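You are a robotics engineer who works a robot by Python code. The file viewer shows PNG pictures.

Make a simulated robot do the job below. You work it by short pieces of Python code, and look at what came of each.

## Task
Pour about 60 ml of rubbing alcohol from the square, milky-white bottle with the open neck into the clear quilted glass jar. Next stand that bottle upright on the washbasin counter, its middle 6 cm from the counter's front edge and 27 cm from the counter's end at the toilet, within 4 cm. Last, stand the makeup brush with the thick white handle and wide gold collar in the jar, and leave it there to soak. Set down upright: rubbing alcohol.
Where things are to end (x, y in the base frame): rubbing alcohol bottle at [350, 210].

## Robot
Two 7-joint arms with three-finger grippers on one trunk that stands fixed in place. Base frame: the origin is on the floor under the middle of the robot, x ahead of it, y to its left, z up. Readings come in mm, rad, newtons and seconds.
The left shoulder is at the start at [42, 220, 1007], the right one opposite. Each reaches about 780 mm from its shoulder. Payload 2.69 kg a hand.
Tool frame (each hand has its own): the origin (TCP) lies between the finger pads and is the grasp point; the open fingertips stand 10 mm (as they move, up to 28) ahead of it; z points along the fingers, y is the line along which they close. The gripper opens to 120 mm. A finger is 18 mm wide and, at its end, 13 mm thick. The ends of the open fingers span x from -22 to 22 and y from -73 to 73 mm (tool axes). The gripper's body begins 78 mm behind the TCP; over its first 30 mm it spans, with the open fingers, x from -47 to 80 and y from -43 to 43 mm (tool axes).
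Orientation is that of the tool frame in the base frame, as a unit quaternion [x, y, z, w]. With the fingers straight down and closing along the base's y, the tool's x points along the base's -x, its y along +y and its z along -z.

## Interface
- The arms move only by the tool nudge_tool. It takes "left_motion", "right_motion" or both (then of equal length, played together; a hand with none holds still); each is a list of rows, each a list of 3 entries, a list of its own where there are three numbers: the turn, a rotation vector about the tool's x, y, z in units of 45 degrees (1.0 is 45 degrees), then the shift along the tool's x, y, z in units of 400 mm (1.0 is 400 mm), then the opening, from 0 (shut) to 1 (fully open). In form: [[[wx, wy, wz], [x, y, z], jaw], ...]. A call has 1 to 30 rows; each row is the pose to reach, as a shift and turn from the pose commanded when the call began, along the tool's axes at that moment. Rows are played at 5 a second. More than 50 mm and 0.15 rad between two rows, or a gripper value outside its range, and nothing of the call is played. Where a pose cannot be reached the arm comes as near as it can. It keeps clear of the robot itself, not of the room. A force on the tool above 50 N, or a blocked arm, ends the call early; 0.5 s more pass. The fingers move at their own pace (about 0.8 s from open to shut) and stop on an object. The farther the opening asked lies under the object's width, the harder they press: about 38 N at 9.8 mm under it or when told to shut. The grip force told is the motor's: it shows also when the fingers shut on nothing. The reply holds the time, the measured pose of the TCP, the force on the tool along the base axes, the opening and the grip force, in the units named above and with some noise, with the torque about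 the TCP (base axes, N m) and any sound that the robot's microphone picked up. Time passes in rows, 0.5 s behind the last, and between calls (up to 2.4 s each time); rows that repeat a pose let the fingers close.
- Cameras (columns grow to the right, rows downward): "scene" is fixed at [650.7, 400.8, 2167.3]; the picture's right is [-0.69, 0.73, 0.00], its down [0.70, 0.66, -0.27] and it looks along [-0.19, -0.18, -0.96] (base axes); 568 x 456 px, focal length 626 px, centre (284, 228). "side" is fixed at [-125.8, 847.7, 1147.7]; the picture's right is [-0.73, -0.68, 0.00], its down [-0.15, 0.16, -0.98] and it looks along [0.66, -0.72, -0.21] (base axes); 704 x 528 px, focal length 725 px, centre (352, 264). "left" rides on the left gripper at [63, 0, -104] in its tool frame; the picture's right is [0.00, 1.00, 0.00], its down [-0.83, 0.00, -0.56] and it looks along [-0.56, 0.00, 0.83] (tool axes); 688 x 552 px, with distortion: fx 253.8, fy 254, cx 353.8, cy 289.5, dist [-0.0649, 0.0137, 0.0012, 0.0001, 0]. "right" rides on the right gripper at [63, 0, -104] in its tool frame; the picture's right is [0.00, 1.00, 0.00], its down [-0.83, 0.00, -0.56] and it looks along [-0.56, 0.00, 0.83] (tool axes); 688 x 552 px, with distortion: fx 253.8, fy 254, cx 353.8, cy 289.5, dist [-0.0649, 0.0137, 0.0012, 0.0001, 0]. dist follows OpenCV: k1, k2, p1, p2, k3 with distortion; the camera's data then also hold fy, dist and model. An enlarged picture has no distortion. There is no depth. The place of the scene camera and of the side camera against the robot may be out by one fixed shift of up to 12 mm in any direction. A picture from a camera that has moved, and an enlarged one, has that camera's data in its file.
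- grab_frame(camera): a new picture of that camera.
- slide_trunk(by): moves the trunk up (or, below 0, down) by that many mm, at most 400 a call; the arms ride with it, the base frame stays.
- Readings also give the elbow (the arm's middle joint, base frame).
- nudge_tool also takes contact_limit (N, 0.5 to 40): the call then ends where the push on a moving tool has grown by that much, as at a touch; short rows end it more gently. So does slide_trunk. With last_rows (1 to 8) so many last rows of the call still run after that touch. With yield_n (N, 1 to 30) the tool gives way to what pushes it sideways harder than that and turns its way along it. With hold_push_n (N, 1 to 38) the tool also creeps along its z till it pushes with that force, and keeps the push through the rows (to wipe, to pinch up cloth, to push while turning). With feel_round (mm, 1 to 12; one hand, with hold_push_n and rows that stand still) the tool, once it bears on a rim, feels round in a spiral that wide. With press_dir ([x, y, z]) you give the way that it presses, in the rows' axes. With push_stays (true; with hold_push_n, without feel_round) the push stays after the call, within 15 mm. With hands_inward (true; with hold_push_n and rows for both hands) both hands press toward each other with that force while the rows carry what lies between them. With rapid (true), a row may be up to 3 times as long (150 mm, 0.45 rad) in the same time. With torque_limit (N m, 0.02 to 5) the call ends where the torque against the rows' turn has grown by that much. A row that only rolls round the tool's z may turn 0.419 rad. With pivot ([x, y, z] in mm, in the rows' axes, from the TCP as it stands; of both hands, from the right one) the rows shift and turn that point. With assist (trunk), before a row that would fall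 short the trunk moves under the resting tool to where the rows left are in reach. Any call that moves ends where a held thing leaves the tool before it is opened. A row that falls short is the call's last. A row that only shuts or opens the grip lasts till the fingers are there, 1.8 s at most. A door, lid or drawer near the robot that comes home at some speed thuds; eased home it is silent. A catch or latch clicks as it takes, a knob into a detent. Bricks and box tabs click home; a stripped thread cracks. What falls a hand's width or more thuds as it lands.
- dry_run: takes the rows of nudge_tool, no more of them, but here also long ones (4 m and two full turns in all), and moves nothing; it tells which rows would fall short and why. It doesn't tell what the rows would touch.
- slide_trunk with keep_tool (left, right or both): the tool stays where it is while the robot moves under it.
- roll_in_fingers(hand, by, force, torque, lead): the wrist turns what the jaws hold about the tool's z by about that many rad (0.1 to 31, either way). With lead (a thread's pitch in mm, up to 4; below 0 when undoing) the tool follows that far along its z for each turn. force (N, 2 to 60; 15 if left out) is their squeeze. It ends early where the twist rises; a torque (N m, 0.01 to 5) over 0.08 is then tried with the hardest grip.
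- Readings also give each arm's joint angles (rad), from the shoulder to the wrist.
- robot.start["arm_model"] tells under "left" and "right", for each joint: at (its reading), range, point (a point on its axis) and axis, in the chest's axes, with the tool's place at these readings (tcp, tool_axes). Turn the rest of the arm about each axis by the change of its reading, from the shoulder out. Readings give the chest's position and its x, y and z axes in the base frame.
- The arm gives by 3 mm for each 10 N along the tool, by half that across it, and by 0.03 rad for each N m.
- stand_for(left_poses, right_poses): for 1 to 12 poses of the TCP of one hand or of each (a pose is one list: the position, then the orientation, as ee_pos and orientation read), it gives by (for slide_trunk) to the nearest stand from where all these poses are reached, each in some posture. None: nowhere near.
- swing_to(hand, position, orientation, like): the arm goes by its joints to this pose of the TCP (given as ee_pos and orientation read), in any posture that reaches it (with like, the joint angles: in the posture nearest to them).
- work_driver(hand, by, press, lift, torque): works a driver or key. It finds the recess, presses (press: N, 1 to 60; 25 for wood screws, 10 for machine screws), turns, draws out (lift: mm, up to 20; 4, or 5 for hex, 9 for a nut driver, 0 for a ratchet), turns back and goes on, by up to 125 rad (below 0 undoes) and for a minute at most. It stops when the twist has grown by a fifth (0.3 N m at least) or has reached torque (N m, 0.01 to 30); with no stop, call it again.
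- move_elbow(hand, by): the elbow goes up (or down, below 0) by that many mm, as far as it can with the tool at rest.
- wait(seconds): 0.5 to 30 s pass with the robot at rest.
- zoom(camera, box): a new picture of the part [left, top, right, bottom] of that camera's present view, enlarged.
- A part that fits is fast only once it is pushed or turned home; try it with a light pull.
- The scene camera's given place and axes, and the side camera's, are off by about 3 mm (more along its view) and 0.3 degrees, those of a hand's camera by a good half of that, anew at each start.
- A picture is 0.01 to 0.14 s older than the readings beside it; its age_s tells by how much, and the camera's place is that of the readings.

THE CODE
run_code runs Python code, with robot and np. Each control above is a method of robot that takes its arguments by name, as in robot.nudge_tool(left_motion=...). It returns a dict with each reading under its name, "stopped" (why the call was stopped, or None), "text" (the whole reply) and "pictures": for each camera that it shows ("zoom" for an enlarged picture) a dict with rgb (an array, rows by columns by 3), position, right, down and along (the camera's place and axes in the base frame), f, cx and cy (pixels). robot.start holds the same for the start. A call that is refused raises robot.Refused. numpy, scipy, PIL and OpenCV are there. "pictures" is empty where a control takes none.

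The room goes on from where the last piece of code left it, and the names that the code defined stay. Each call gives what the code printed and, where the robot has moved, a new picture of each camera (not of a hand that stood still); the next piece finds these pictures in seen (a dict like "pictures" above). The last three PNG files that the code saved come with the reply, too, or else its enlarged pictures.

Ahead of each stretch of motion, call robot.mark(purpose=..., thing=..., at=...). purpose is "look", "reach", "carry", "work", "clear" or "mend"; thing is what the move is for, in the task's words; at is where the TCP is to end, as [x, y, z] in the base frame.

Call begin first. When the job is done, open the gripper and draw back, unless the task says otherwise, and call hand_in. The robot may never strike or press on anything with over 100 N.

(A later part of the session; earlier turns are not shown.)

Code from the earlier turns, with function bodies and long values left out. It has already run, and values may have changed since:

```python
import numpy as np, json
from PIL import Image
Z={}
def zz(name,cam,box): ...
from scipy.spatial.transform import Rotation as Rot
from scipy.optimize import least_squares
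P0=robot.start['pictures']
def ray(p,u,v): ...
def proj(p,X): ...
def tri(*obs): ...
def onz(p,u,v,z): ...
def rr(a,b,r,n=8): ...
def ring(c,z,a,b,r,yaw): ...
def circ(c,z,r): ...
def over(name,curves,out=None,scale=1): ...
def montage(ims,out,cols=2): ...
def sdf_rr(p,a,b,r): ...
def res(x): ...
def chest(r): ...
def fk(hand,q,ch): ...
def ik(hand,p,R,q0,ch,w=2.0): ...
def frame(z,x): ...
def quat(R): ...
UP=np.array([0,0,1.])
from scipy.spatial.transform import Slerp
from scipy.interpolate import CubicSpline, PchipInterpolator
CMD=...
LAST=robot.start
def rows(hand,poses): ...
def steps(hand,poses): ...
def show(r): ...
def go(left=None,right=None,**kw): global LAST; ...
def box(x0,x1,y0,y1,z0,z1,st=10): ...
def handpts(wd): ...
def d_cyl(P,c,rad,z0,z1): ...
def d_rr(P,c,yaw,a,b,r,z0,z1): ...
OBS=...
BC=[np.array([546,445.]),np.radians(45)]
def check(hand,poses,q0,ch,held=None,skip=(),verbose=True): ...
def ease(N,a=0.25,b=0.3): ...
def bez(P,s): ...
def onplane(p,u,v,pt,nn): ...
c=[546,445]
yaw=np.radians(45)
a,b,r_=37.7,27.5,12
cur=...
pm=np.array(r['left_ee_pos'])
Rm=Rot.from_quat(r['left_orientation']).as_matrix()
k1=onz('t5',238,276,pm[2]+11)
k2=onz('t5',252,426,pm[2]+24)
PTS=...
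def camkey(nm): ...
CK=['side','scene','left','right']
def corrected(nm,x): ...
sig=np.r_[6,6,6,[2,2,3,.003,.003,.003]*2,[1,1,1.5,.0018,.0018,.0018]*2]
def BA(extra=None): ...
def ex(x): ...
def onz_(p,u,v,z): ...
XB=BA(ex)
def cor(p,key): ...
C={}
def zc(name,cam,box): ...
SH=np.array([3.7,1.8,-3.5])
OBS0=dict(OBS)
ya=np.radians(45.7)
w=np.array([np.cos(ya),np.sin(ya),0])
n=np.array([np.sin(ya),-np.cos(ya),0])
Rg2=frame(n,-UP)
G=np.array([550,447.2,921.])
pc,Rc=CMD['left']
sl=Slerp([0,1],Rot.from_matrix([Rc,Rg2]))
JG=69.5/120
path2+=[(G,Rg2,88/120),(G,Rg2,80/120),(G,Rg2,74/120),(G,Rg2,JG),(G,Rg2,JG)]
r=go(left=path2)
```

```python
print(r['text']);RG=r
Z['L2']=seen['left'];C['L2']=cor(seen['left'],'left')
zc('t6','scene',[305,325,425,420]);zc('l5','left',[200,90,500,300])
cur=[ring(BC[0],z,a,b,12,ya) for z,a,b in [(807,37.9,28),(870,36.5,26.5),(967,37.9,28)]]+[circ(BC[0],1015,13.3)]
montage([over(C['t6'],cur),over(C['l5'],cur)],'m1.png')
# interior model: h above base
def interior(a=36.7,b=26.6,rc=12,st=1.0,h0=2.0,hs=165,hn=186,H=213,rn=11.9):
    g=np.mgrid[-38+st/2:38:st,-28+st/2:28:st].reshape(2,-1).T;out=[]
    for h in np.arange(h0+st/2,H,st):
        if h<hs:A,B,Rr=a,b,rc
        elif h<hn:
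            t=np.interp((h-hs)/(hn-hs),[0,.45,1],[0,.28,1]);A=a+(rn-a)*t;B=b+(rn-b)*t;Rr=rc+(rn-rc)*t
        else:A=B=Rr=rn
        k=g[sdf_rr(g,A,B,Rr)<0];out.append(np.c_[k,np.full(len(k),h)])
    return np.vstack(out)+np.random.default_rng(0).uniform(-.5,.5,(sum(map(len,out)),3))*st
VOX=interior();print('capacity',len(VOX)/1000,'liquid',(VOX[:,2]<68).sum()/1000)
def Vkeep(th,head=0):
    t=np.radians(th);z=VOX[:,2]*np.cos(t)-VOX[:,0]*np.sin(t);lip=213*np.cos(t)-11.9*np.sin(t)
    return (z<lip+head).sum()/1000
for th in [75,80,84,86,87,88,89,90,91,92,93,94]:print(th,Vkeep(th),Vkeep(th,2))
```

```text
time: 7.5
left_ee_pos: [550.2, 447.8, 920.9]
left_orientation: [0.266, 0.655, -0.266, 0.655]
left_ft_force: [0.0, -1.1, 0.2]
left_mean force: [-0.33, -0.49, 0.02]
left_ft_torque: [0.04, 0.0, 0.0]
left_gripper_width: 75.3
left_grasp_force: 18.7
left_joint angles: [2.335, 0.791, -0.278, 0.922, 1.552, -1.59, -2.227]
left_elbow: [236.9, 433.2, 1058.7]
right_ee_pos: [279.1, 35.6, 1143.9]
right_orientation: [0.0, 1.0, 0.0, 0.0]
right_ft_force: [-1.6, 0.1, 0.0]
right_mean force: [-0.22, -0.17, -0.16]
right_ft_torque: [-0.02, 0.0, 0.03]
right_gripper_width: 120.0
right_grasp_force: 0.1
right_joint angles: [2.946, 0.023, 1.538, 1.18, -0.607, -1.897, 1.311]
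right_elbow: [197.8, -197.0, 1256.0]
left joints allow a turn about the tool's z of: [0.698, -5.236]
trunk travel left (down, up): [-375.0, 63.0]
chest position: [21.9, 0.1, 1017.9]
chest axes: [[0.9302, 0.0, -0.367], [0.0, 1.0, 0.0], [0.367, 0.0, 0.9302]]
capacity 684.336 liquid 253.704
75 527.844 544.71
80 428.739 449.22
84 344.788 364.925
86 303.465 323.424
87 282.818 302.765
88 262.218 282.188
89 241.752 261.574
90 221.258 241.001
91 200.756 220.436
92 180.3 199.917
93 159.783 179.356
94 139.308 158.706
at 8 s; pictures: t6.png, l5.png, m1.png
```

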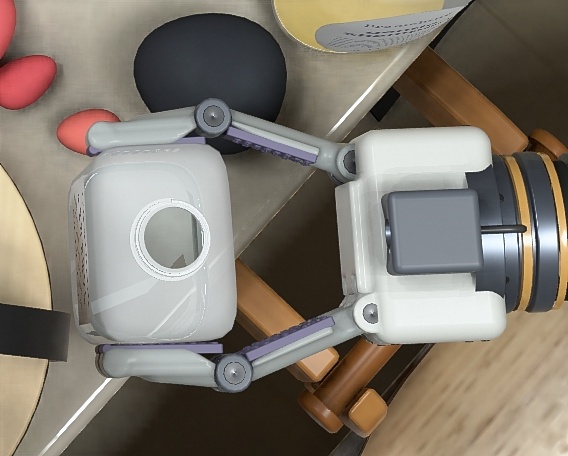

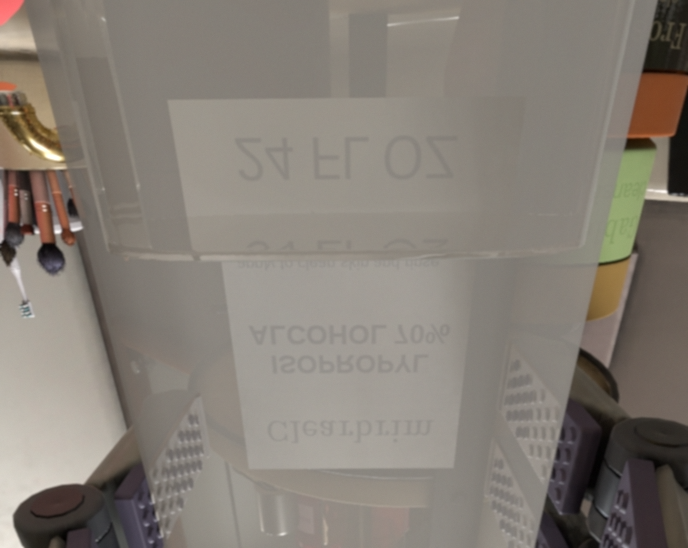

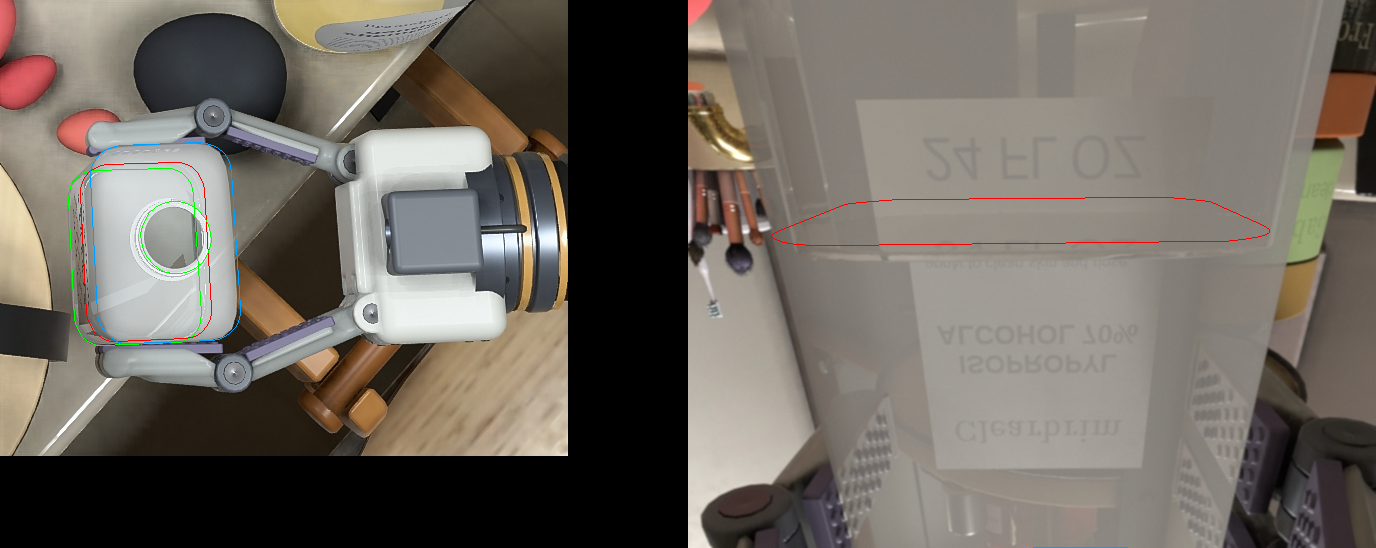

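```python
JAR=np.array([462.0,284.5,897.3])
HG=921-802.0; HM=1014.8-921
def Rt(th): return Rg2@Rot.from_rotvec([0,0,-np.radians(th)]).as_matrix()
# bottle points in tool frame (up=-x, w=+y)
bp=[]
for h in np.linspace(0,168,15):
    for u,v in rr(38,28,12,3): bp.append([HG-h,u,v])
for h,rad in [(178,30),(187,14),(196,16),(213,13.5)]:
    for u,v in rr(rad,min(rad,23),min(rad,14),3): bp.append([HG-h,u,v])
HELD=np.array(bp)
LIP=np.array([-HM,13.3,0])
def pourpose(th,back=10,up=12,side=0):
    R=Rt(th);return (JAR-back*w+up*UP+side*n-R@LIP,R,JG)
print(pourpose(90)[0],Rt(90)@LIP)
def spline(WP,N,a=.2,b=.25):
    WP=np.array(WP,float);d=np.r_[0,np.cumsum(np.linalg.norm(np.diff(WP,axis=0),axis=1))]
    f=PchipInterpolator(d,WP);u=np.linspace(0,d[-1],1000);P=f(u);L=np.r_[0,np.cumsum(np.linalg.norm(np.diff(P,axis=0),axis=1))]
    return f(np.interp(ease(N,a,b)*L[-1],L,u))
E=pourpose(50,back=30,up=95)[0];print(E)
WP=[[*G,0],[*(G-3*n+[0,0,40]),0],[*(G-10*n+2*w+[0,0,150]),0],[*(G-4*n-25*w+[0,0,228]),0],[*(G+15*n-110*w+[0,0,250]),0],[*(G+40*n-205*w+[0,0,215]),8*2.5],[*(E+[4,6,60]),30*2.5],[*E,50*2.5]]
S=spline(WP,30,.15,.2)
path3=[(s[:3],Rt(s[3]/2.5),JG) for s in S];print(steps('left',path3),S[:,3]/2.5)
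q=check('left',path3,LAST['left_joint angles'],chest(LAST),held=HELD,skip=['bottle'])
more=[pourpose(65,22,55),pourpose(78,14,28),pourpose(86,10,14),pourpose(93,10,12),pourpose(70,25,40),(np.array([360,210,945.]),Rt(30),JG),(np.array([350,210,921.]),Rt(0),JG),(np.array([350,210,921.])-70*n,Rt(0),JG)]
q=check('left',more,q,chest(LAST),held=HELD,skip=['bottle'])
print(robot.dry_run(left_motion=rows('left',path3))['text'])
print(robot.dry_run(left_motion=rows('left',path3[1::2]+more))['text'])
```

```text
[389.5  210.21 922.6 ] [ 65.51  67.13 -13.3 ]
[384.89 205.48 942.19]
[25.48  0.09] [ 0.    0.    0.    0.    0.    0.    0.    0.    0.    0.    0.    0.    0.    0.    0.52  2.07  4.24  6.85  9.75 12.58 15.46 18.51 21.87 25.7  30.24 35.57
 40.88 45.34 48.46 50.  ]
0 [550. 448. 929.] [ 2.37  0.79 -0.3   0.94  1.54 -1.59 -2.22] e0.0 [ 234.  432. 1068.] {'pump': (36, 16), 'tray': (8, 144), 'sponge': (5, 75), 'counter': (7, 92)}
1 [549. 448. 943.] [ 2.42  0.78 -0.32  0.96  1.53 -1.58 -2.2 ] e0.0 [ 231.  432. 1079.] {'pump': (36, 18), 'tray': (9, 145), 'sponge': (4, 84), 'counter': (22, 105)}
2 [548. 449. 964.] [ 2.49  0.77 -0.36  0.98  1.52 -1.58 -2.17] e0.0 [ 227.  431. 1092.] {'pump': (36, 18), 'tray': (10, 146), 'sponge': (4, 98), 'counter': (42, 123)}
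3 [547. 451. 988.] [ 2.56  0.76 -0.39  0.99  1.51 -1.58 -2.13] e0.0 [ 222.  429. 1106.] {'pump': (36, 20), 'tray': (11, 148), 'sponge': (11, 116)}
4 [ 546.  453. 1013.] [ 2.62  0.75 -0.43  0.99  1.49 -1.57 -2.08] e0.0 [ 217.  427. 1119.] {'pump': (37, 23), 'tray': (13, 149), 'sponge': (36, 137)}
5 [ 546.  455. 1038.] [ 2.68  0.73 -0.45  0.97  1.49 -1.57 -2.02] e0.0 [ 213.  425. 1130.] {'pump': (43, 29), 'tray': (14, 151)}
6 [ 545.  456. 1064.] [ 2.72  0.72 -0.48  0.95  1.48 -1.57 -1.96] e0.0 [ 208.  422. 1140.] {'pump': (49, 38), 'tray': (16, 152)}
7 [ 543.  454. 1089.] [ 2.78  0.7  -0.5   0.94  1.47 -1.57 -1.91] e0.0 [ 203.  418. 1152.] {'tray': (17, 153)}
8 [ 539.  449. 1114.] [ 2.84  0.67 -0.53  0.96  1.46 -1.56 -1.87] e0.0 [ 197.  413. 1166.] {'tray': (17, 153)}
9 [ 534.  440. 1137.] [ 2.91  0.63 -0.55  1.    1.46 -1.55 -1.84] e0.0 [ 189.  405. 1182.] {'tray': (19, 156)}
10 [ 525.  425. 1154.] [ 2.97  0.54 -0.66  1.11  1.54 -1.59 -1.86] e0.0 [ 186.  385. 1204.] {'pump': (36, 70), 'tray': (22, 158)}
11 [ 512.  404. 1163.] [ 2.97  0.39 -0.82  1.26  1.7  -1.7  -1.9 ] e0.0 [ 194.  350. 1223.] {'pump': (30, 68), 'tray': (25, 159)}
12 [ 499.  383. 1168.] [ 2.97  0.26 -0.92  1.4   1.8  -1.79 -1.93] e0.0 [ 199.  318. 1236.] {'pump': (34, 67), 'tray': (31, 162)}
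13 [ 486.  362. 1171.] [ 2.97  0.15 -0.99  1.54  1.86 -1.86 -1.96] e0.0 [ 202.  288. 1245.] {'pump': (36, 69), 'tray': (42, 166)}
14 [ 473.  340. 1169.] [ 2.97  0.06 -1.04  1.67  1.9  -1.92 -1.98] e0.0 [ 204.  261. 1250.] {'pump': (34, 66)}
15 [ 462.  318. 1162.] [ 2.97 -0.03 -1.06  1.79  1.92 -1.96 -2.  ] e0.0 [ 205.  237. 1252.] {'pump': (27, 62)}
16 [ 451.  298. 1153.] [ 2.97 -0.1  -1.07  1.9   1.93 -1.99 -2.01] e0.0 [ 205.  217. 1252.] {'pump': (29, 59)}
17 [ 440.  279. 1141.] [ 2.97 -0.15 -1.05  2.01  1.94 -2.01 -2.02] e3.9 [ 205.  200. 1252.] {}
18 [ 429.  263. 1127.] [ 2.97 -0.19 -1.02  2.1   1.94 -2.01 -2.04] e9.1 [ 205.  189. 1250.] {}
19 [ 419.  250. 1108.] [ 2.97 -0.2  -0.99  2.18  1.93 -2.01 -2.08] e10.7 [ 205.  185. 1250.] {}
20 [ 411.  239. 1088.] [ 2.97 -0.2  -0.95  2.27  1.9  -2.01 -2.13] e8.8 [ 206.  186. 1249.] {}
21 [ 404.  230. 1067.] [ 2.97 -0.18 -0.91  2.34  1.88 -2.01 -2.19] e3.2 [ 207.  190. 1249.] {}
22 [ 397.  222. 1045.] [ 2.95 -0.15 -0.87  2.41  1.86 -2.01 -2.24] e0.0 [ 213.  197. 1246.] {}
23 [ 392.  216. 1023.] [ 2.91 -0.12 -0.82  2.45  1.86 -2.01 -2.28] e0.0 [ 224.  207. 1238.] {}
24 [ 389.  211. 1001.] [ 2.85 -0.07 -0.78  2.47  1.86 -2.01 -2.3 ] e0.0 [ 236.  218. 1228.] {}
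25 [387. 209. 982.] [ 2.8  -0.03 -0.74  2.47  1.86 -2.01 -2.29] e0.0 [ 248.  230. 1217.] {}
26 [386. 207. 966.] [ 2.75  0.   -0.7   2.47  1.86 -2.01 -2.27] e0.0 [ 258.  239. 1206.] {}
27 [385. 206. 954.] [ 2.72  0.03 -0.68  2.47  1.87 -2.01 -2.24] e0.0 [ 265.  247. 1197.] {'jar': (42, 115), 'counter': (41, 96)}
28 [385. 206. 946.] [ 2.69  0.05 -0.66  2.46  1.87 -2.   -2.21] e0.0 [ 269.  252. 1190.] {'jar': (36, 113), 'counter': (36, 88)}
29 [385. 205. 942.] [ 2.68  0.06 -0.65  2.45  1.87 -2.   -2.2 ] e0.0 [ 271.  254. 1187.] {'jar': (33, 112), 'counter': (34, 84)}
0 [383. 204. 925.] [ 2.63  0.11 -0.6   2.44  1.86 -1.98 -2.01] e0.0 [ 278.  269. 1175.] {'jar': (24, 109), 'counter': (37, 67)}
1 [386. 207. 919.] [ 2.63  0.15 -0.59  2.42  1.85 -1.95 -1.79] e0.0 [ 278.  279. 1172.] {'jar': (12, 106)}
2 [389. 210. 918.] [ 2.63  0.17 -0.58  2.4   1.84 -1.93 -1.65] e0.0 [ 276.  284. 1172.] {'jar': (10, 104)}
3 [390. 211. 927.] [ 2.68  0.17 -0.59  2.41  1.83 -1.91 -1.5 ] e0.0 [ 268.  284. 1183.] {'jar': (10, 104)}
4 [380. 200. 918.] [ 2.61  0.12 -0.58  2.45  1.86 -1.98 -1.96] e0.0 [ 281.  272. 1168.] {'jar': (22, 111), 'counter': (39, 62)}
5 [360. 210. 945.] [ 2.7   0.12 -0.7   2.51  1.75 -2.01 -2.64] e1.4 [ 265.  272. 1191.] {'counter': (20, 94)}
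6 [350. 210. 921.] [ 2.68  0.03 -0.73  2.47  1.8  -2.01 -3.  ] e39.1 [ 271.  249. 1189.] {'counter': (0, 76)}
7 [300. 259. 921.] [ 2.97  0.48 -0.9   2.36  1.34 -1.7  -3.  ] e52.2 [ 185.  375. 1213.] {'counter': (0, 105)}
every row is in reach
left hand would fall short: row 21 (row 21: joint 4 at its end (1 is at the shoulder); short by 5.0 mm and 0.07 rad; another posture of the arm reaches the last pose; with assist the robot looks for a place from which the rows are in reach)
at 8 s; pictures: scene, side
```

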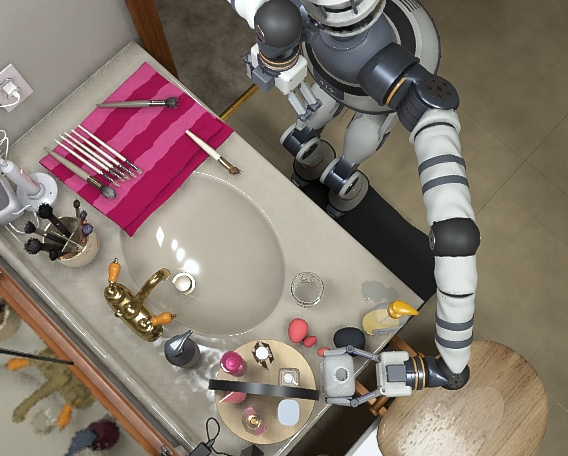

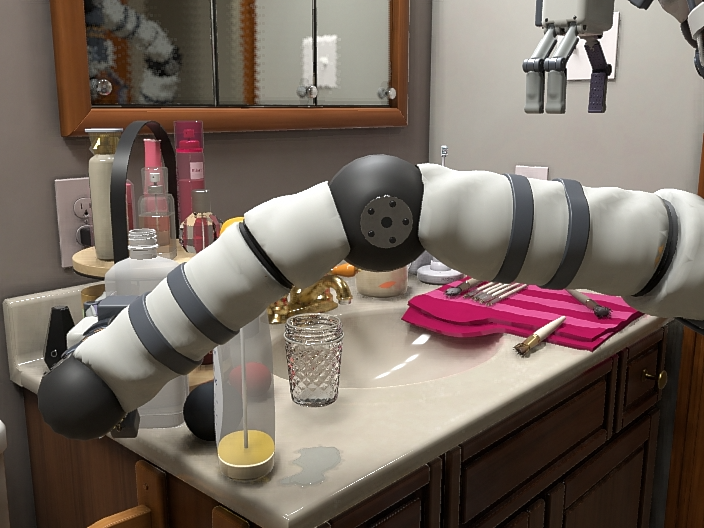

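```python
def Rb(az,th):
    a=np.radians(az);return frame([np.cos(a),np.sin(a),0],-UP)@Rot.from_rotvec([0,0,-np.radians(th)]).as_matrix()
AZ0=45.7-90
def pourpose(th,back=10,up=12,side=0,az=None):
    az=AZP if az is None else az
    R=Rb(az,th);a=np.radians(az);nn=np.array([np.cos(a),np.sin(a),0]);ww=np.array([-np.sin(a),np.cos(a),0])
    return (JAR-back*ww+up*UP+side*nn-R@LIP,R,JG)
def mk(azp):
    E=pourpose(52,back=28,up=92,az=azp)[0]
    WP=[[*G,0,AZ0],[*(G-4*n+1*w+[0,0,40]),0,AZ0],[*(G-12*n+3*w+[0,0,150]),0,AZ0],[*(G-8*n-25*w+[0,0,228]),0,AZ0],[*(G+10*n-110*w+[0,0,250]),0,AZ0],[*(G+28*n-205*w+[0,0,215]),8*2.5,(AZ0*2+azp)/3],[*(E+[4,6,60]),30*2.5,azp],[*E,52*2.5,azp]]
    S=spline(WP,30,.15,.2)
    return [(s[:3],Rb(s[4],s[3]/2.5),JG) for s in S]
for AZP,azl in [(-46,-60),(-50,-62),(-55,-65),(-50,-72)]:
    path3=mk(AZP);nl=Rb(azl,0)[:,2]
    more=[pourpose(65,22,55),pourpose(78,14,28),pourpose(86,10,14),pourpose(94,10,12),pourpose(70,25,45),(np.array([360,212,945.]),Rb((AZP+azl)/2,30),JG),(np.array([350,210,930.]),Rb(azl,3),JG),(np.array([350,210,921.]),Rb(azl,0),JG),(np.array([350,210,921.])-70*nl,Rb(azl,0),JG),(np.array([350,210,960.])-120*nl,Rb(azl,0),JG)]
    print(AZP,azl,robot.dry_run(left_motion=rows('left',path3))['text'],'|',robot.dry_run(left_motion=rows('left',path3[1::2]+more))['text'])
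AZP=-50
p,R,_=pourpose(90)
q=np.array([2.63,0.17,-0.58,2.4,1.84,-1.93,-1.65])
for j2 in [0.2,0.5,0.8,1.1,1.4]:
    q[1]=j2;q,e=ik('left',p,R,q,chest(LAST),0.5);print(q,round(e,1),fk('left',q,chest(LAST))[2][3])
```

```text
-46 -60 every row is in reach | every row is in reach
-50 -62 every row is in reach | every row is in reach
-55 -65 every row is in reach | every row is in reach
-50 -72 every row is in reach | every row is in reach
[ 2.64  0.19 -0.64  2.33  1.71 -1.94 -1.54] 0.0 [ 272.75  291.69 1173.57]
[ 2.7   0.27 -0.6   2.33  1.67 -1.83 -1.55] 0.0 [ 257.69  314.53 1182.48]
[ 2.81  0.43 -0.54  2.33  1.6  -1.63 -1.56] 0.0 [ 227.38  355.36 1190.67]
[ 2.95  0.65 -0.48  2.33  1.51 -1.37 -1.56] 0.0 [ 183.2   406.02 1185.91]
[ 2.97  0.68 -0.47  2.33  1.49 -1.33 -1.55] 0.0 [ 176.35  413.11 1183.7 ]
at 8 s; pictures: scene, side
```

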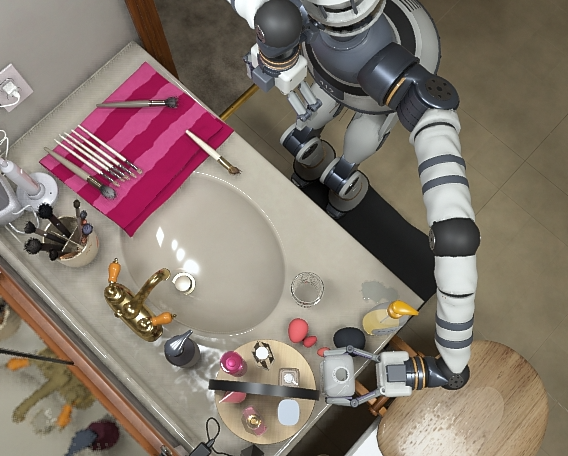

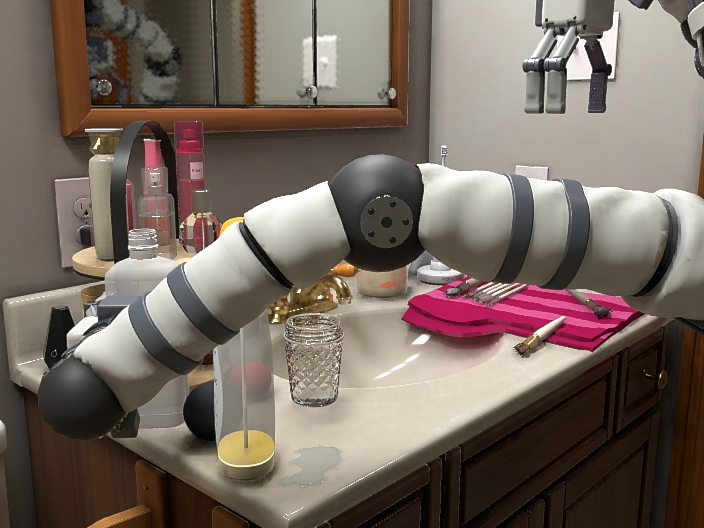

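```python
AZP=-50;AZL=-62
path3=mk(AZP);print(steps('left',path3))
robot.mark(purpose='carry',thing='rubbing alcohol bottle',at=path3[-1][0].round().tolist())
r=go(left=path3);show(r);print(path3[-1][0],quat(path3[-1][1]))
```

```text
[25.55  0.1 ]
t 16.0 stopped None
left [378.6, 215.0, 941.6] [-0.013, 0.706, -0.55, 0.447] F [0.2, 0.4, -2.4] T [0.1, -0.05, -0.02] w 74.5 18.7 q [2.564, 1.888, 0.768, 2.374, -0.227, -0.307, -0.717] el [-5.5, 500.4, 952.1]
right [279.2, 35.7, 1143.9] [0.0, 1.0, 0.0, 0.0] F [1.0, 0.1, 0.5] T [0.01, -0.03, 0.01] w 120.0 0.0 q [2.951, 0.023, 1.534, 1.178, -0.606, -1.899, 1.307] el [197.1, -200.6, 1254.9]
[377.66 213.73 942.03] [-0.012340714939826927, 0.7069990853988242, -0.5495251793179634, 0.44499671605031]
at 16 s; pictures: scene, left, side
```

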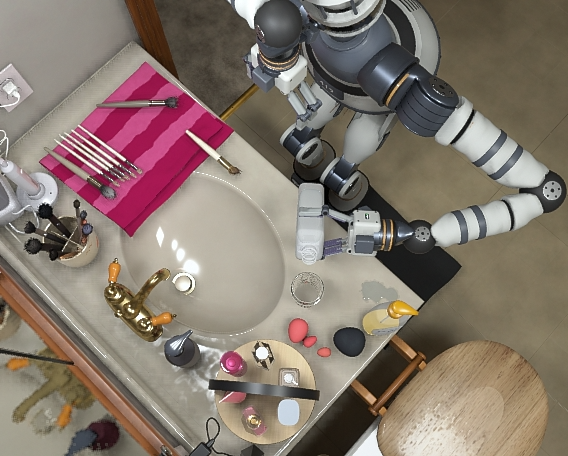

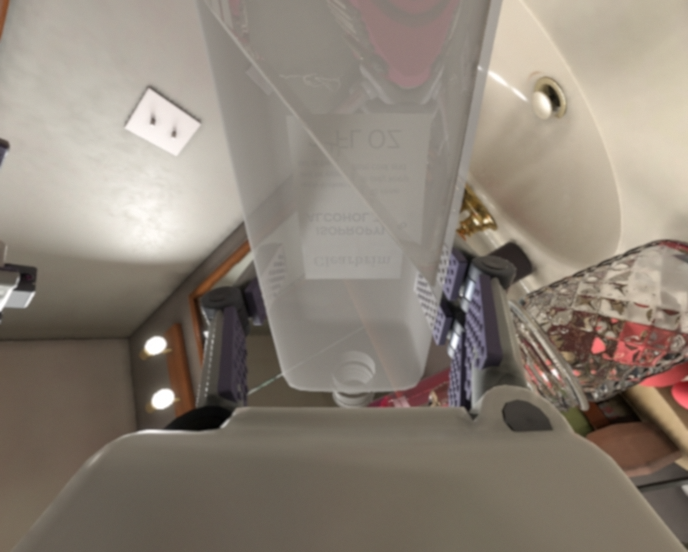

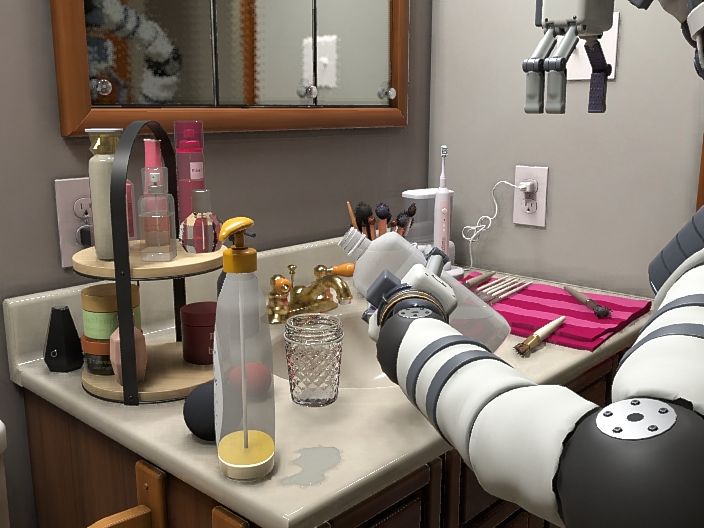

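```python
def pose(r,h='left'): return np.array(r[h+'_ee_pos'],float),Rot.from_quat(r[h+'_orientation']).as_matrix()
def tcirc(p,R,h,rad):
    t=np.linspace(0,2*np.pi,40);return np.c_[np.full(40,HG-h),rad*np.cos(t),rad*np.sin(t)]@R.T+p
def tring(p,R,h,a,b,r_=12):
    k=rr(a,b,r_);return np.c_[np.full(len(k),HG-h),k]@R.T+p
zc('s8','side',[270,210,430,350]);zc('t7','scene',[260,220,360,320])
p,R=pose(LAST)
cur=[tcirc(p,R,212.8,13.3),circ(JAR,JAR[2],31),tring(p,R,165,38,28),tcirc(p,R,186,13.5)]
montage([over(C['s8'],cur),over(C['t7'],cur)],'m1.png')
```

```text
at 16 s; pictures: s8.png, t7.png, m1.png
```

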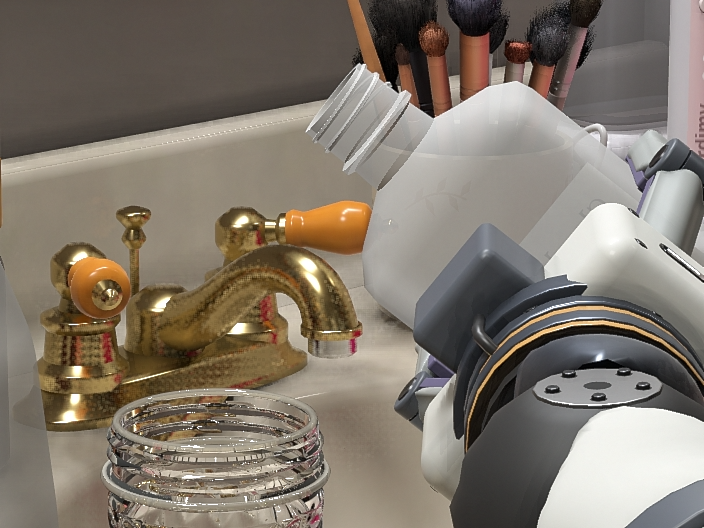

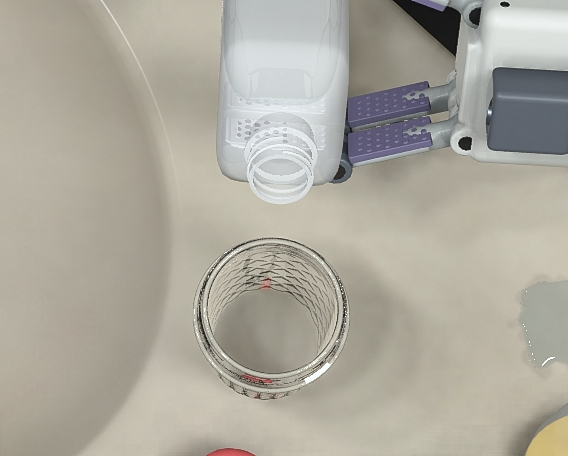

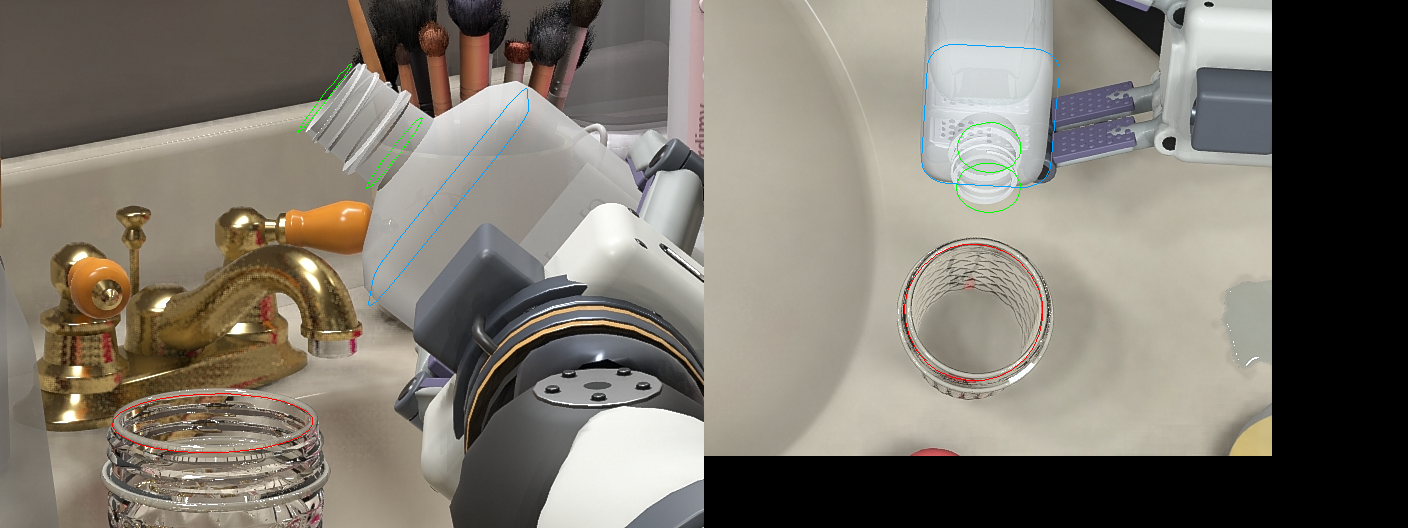

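```python
robot.mark(purpose='work',thing='pour rubbing alcohol into the glass jar',at=pourpose(90,7,12,-1)[0].round().tolist())
fb=PchipInterpolator([52,65,78,84],[[28,92,0],[19,57,-.5],[10,26,-1],[7.5,15,-1]])
path4=[pourpose(t,*fb(t)) for t in 52+32*ease(11,.2,.6)]
print(steps('left',path4))
check('left',path4[::2],LAST['left_joint angles'],chest(LAST),held=HELD,skip=['bottle'])
r=go(left=path4);show(r)
r=robot.wait(seconds=3);print(r['text']);LAST=r
zc('s9','side',[260,260,440,420])
```

```text
[4.53 0.07]
0 [377. 214. 940.] [ 2.57  1.88  0.75  2.37 -0.21 -0.31 -0.71] e0.0 [ -6. 504. 954.] {'jar': (33, 111), 'counter': (36, 81)}
1 [377. 214. 931.] [ 2.57  1.88  0.72  2.36 -0.15 -0.31 -0.67] e0.0 [ -5. 503. 953.] {'jar': (29, 109), 'counter': (37, 72)}
2 [378. 215. 923.] [ 2.57  1.88  0.68  2.34 -0.09 -0.32 -0.61] e0.0 [ -4. 504. 953.] {'jar': (18, 107), 'counter': (42, 64)}
3 [381. 218. 918.] [ 2.57  1.86  0.66  2.32 -0.03 -0.33 -0.56] e0.0 [ -1. 504. 954.] {'jar': (9, 105)}
4 [382. 219. 916.] [ 2.56  1.85  0.66  2.31  0.01 -0.34 -0.51] e0.0 [  0. 505. 956.] {'jar': (6, 103)}
5 [383. 220. 916.] [ 2.55  1.85  0.67  2.31  0.02 -0.34 -0.48] e0.0 [  1. 505. 958.] {'jar': (6, 103)}
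t 18.5 stopped None
left [382.4, 219.6, 915.9] [-0.205, 0.677, -0.651, 0.276] F [-0.3, 0.0, -2.0] T [0.06, -0.11, 0.0] w 74.5 18.6 q [2.545, 1.847, 0.677, 2.306, 0.024, -0.346, -0.478] el [0.8, 506.1, 960.0]
right [279.3, 35.6, 1143.9] [0.0, 1.0, 0.0, 0.0] F [-0.8, 0.2, -0.2] T [0.01, -0.01, 0.02] w 120.0 0.0 q [2.951, 0.023, 1.534, 1.178, -0.606, -1.899, 1.307] el [197.1, -200.6, 1254.9]
time: 21.5
left_ee_pos: [382.3, 219.7, 916.1]
left_orientation: [-0.205, 0.677, -0.651, 0.276]
left_ft_force: [0.7, -0.4, -2.5]
left_mean force: [0.06, -0.06, -2.55]
left_ft_torque: [0.07, -0.06, 0.0]
left_gripper_width: 74.5
left_grasp_force: 18.2
left_joint angles: [2.545, 1.847, 0.679, 2.307, 0.023, -0.346, -0.478]
left_elbow: [0.8, 506.1, 960.0]
right_ee_pos: [279.2, 35.7, 1143.9]
right_orientation: [0.0, 1.0, 0.0, 0.0]
right_ft_force: [-0.1, 0.3, 0.0]
right_mean force: [-0.18, 0.07, -0.06]
right_ft_torque: [0.0, -0.01, 0.03]
right_gripper_width: 120.0
right_grasp_force: 0.1
right_joint angles: [2.951, 0.023, 1.534, 1.178, -0.606, -1.899, 1.307]
right_elbow: [197.1, -200.6, 1254.9]
trunk travel left (down, up): [-375.0, 63.0]
chest position: [22.0, 0.3, 1019.2]
chest axes: [[0.9296, 0.0, -0.3686], [0.0, 1.0, -0.0001], [0.3686, 0.0001, 0.9296]]
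at 22 s; pictures: scene, left, side, s9.png
```

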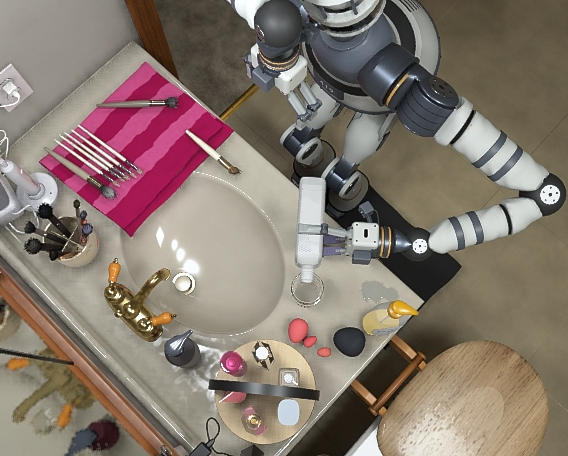

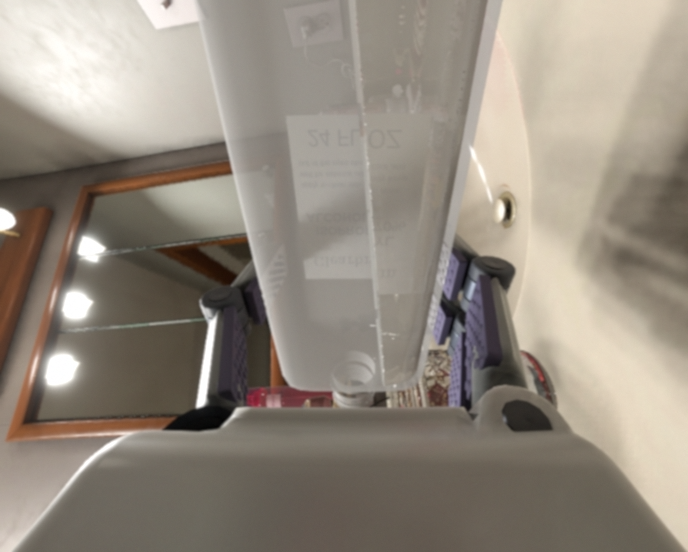

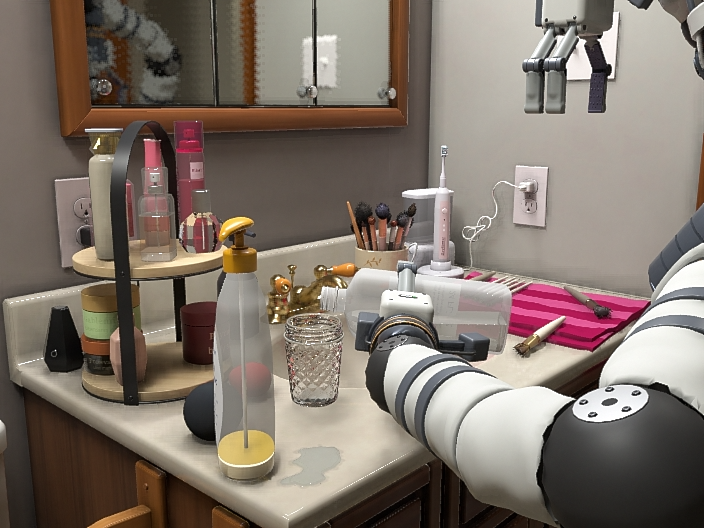

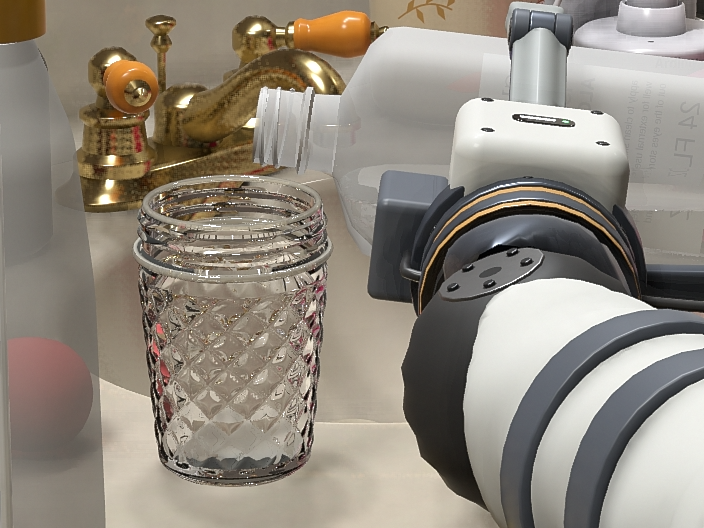

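```python
zc('l6','left',[280,0,500,200]);zc('l7','left',[280,200,500,410]);zc('t8','scene',[270,245,350,315])
Z['L84']=robot.grab_frame(camera='left')['pictures']['left']
R84=LAST
zc('j84','side',[270,330,360,415])
montage([Image.open(k+'.png') for k in ['l6','l7','t8','j84']],'m1.png')
```

```text
at 22 s; pictures: t8.png, j84.png, m1.png
```

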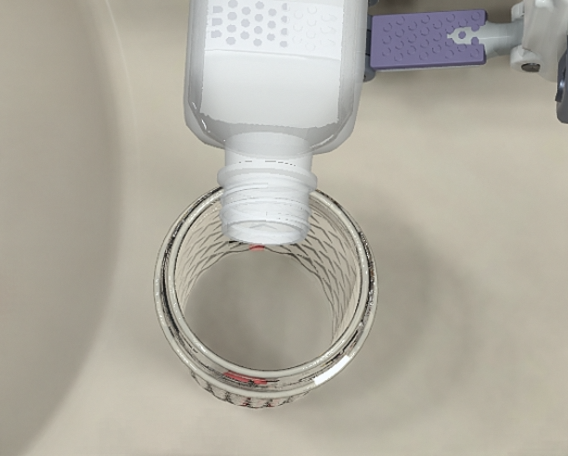

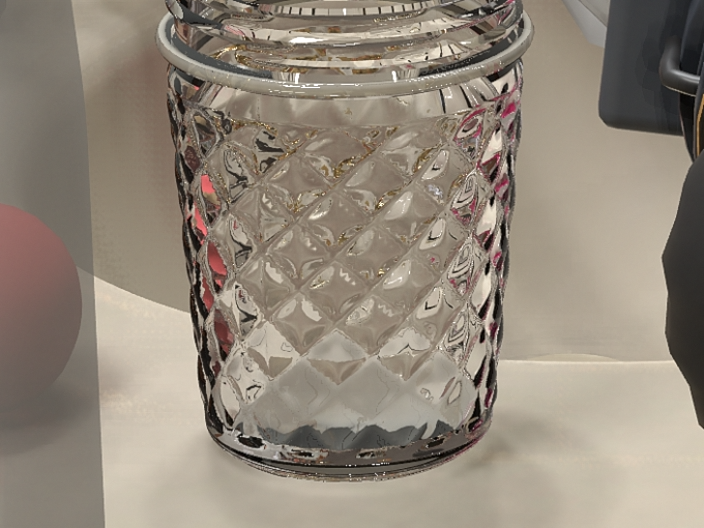

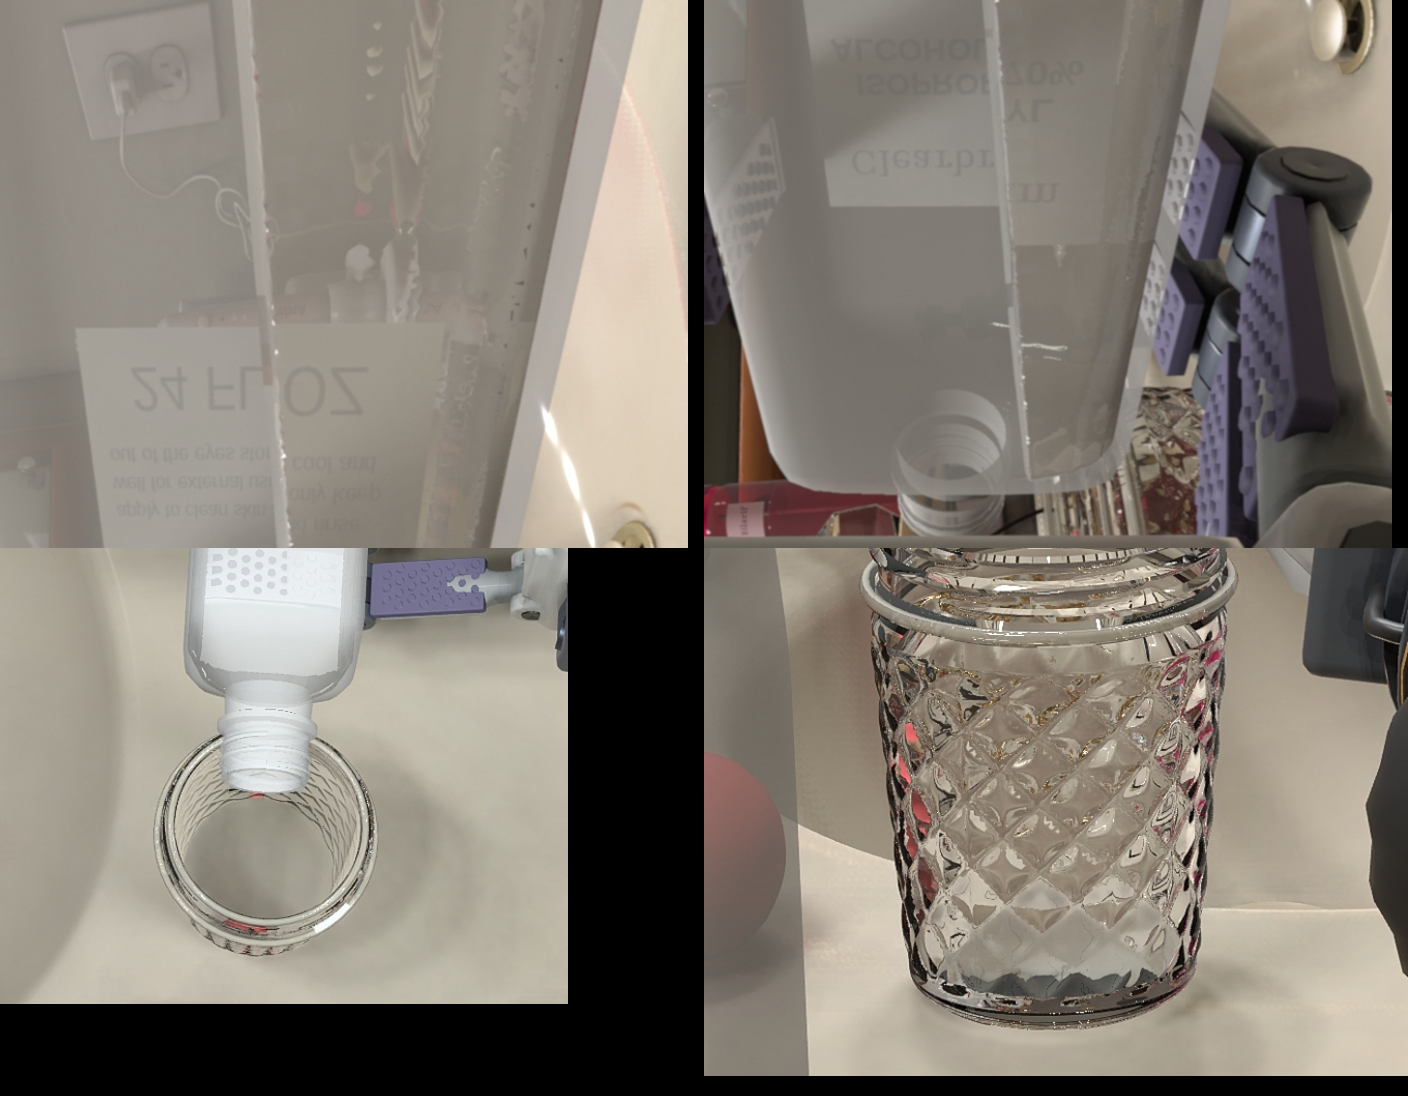

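```python
def line_tool(name,uvs,r,zw=-25.5):
    p,R=pose(r);o=[]
    for u,v in uvs:
        c,d=ray(C[name],u,v);c=(c-p)@R;d=d@R;X=c+d*(zw-c[2])/d[2];o.append([HG-X[0],X[1]])
    return np.array(o)
def vol(hy):
    k=np.polyfit(hy[:,0],hy[:,1],1)
    return (VOX[:,0]>np.polyval(k,VOX[:,2])).sum()/1000, 90-np.degrees(np.arctan(k[0])), np.polyval(k,88)
hy=np.vstack([line_tool('l6',[(250,5),(273,300),(291,540)],R84),line_tool('l7',[(295,5),(309,240),(324,440)],R84)])
print(hy,vol(hy))
print('walls',line_tool('l6',[(596,40),(500,500)],R84,-20),line_tool('l6',[(633,40),(530,500)],R84,-20))
print('upright',line_tool('l5',[(200,260),(350,260),(500,258)],RG))
print('upright side walls',line_tool('l5',[(104,240),(585,240),(84,240),(608,240)],RG,-20))
p,R=pose(R84);print('tilt',np.degrees(np.arccos((-R[:,0])[2])))
print('lip',tri((C['s9'],255,162),(C['t8'],264,222)),p+R@LIP)
```

```text
[[ 33.61   2.28]
 [ 53.31   4.47]
 [ 76.74   7.  ]
 [ 77.7    7.28]
 [111.59  10.43]
 [157.09  15.25]] (np.float64(254.872), np.float64(84.0558219618566), np.float64(8.097687456359822))
walls [[34.29 33.86]
 [73.43 33.6 ]] [[34.32 37.24]
 [73.47 37.39]]
upright [[ 70.12 -18.27]
 [ 70.29   1.95]
 [ 70.21  22.16]]
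upright side walls [[ 68.4  -32.86]
 [ 68.97  35.24]
 [ 68.38 -35.69]
 [ 69.    38.5 ]]
tilt 83.87149986807343
lip (array([452.9, 275.8, 913.6]), [3.8, 3.8]) [455.02 280.34 912.89]
at 22 s; pictures: none, as the robot has not moved
```

```python
fb=PchipInterpolator([84,88,90.5],[[7.5,15,-1],[3.5,13.5,-1],[3,13,-1]])
path5=[pourpose(t,*fb(t)) for t in [85,86.2,87.3,88.2,88.9,89.5,90,90.3,90.5]]
r=go(left=path5);show(r)
zc('p1','side',[260,260,440,420]);zc('g1','left',[280,0,500,200]);Ra=r
r=robot.wait(seconds=2);LAST=r;print(r['time'],r['left_mean force'])
zc('p2','side',[260,260,440,420]);zc('g2','left',[280,0,500,200]);Rb_=r
montage([Image.open(k+'.png') for k in ['p1','g1','p2','g2']],'m1.png')
```

```text
t 23.5 stopped None
left [388.3, 224.7, 924.1] [-0.244, 0.665, -0.664, 0.24] F [-0.2, -0.4, -2.5] T [0.01, -0.02, -0.05] w 74.5 19.0 q [2.489, 1.826, 0.759, 2.297, 0.049, -0.349, -0.351] el [5.1, 506.8, 964.0]
right [279.1, 35.7, 1143.9] [0.0, 1.0, 0.0, 0.0] F [0.4, -0.8, 0.7] T [0.0, 0.02, -0.01] w 120.0 0.2 q [2.951, 0.023, 1.534, 1.178, -0.604, -1.899, 1.307] el [197.1, -200.6, 1254.9]
26.5 [-0.06, 0.01, -2.39]
at 27 s; pictures: scene, left, side, p2.png, g2.png, m1.png
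```

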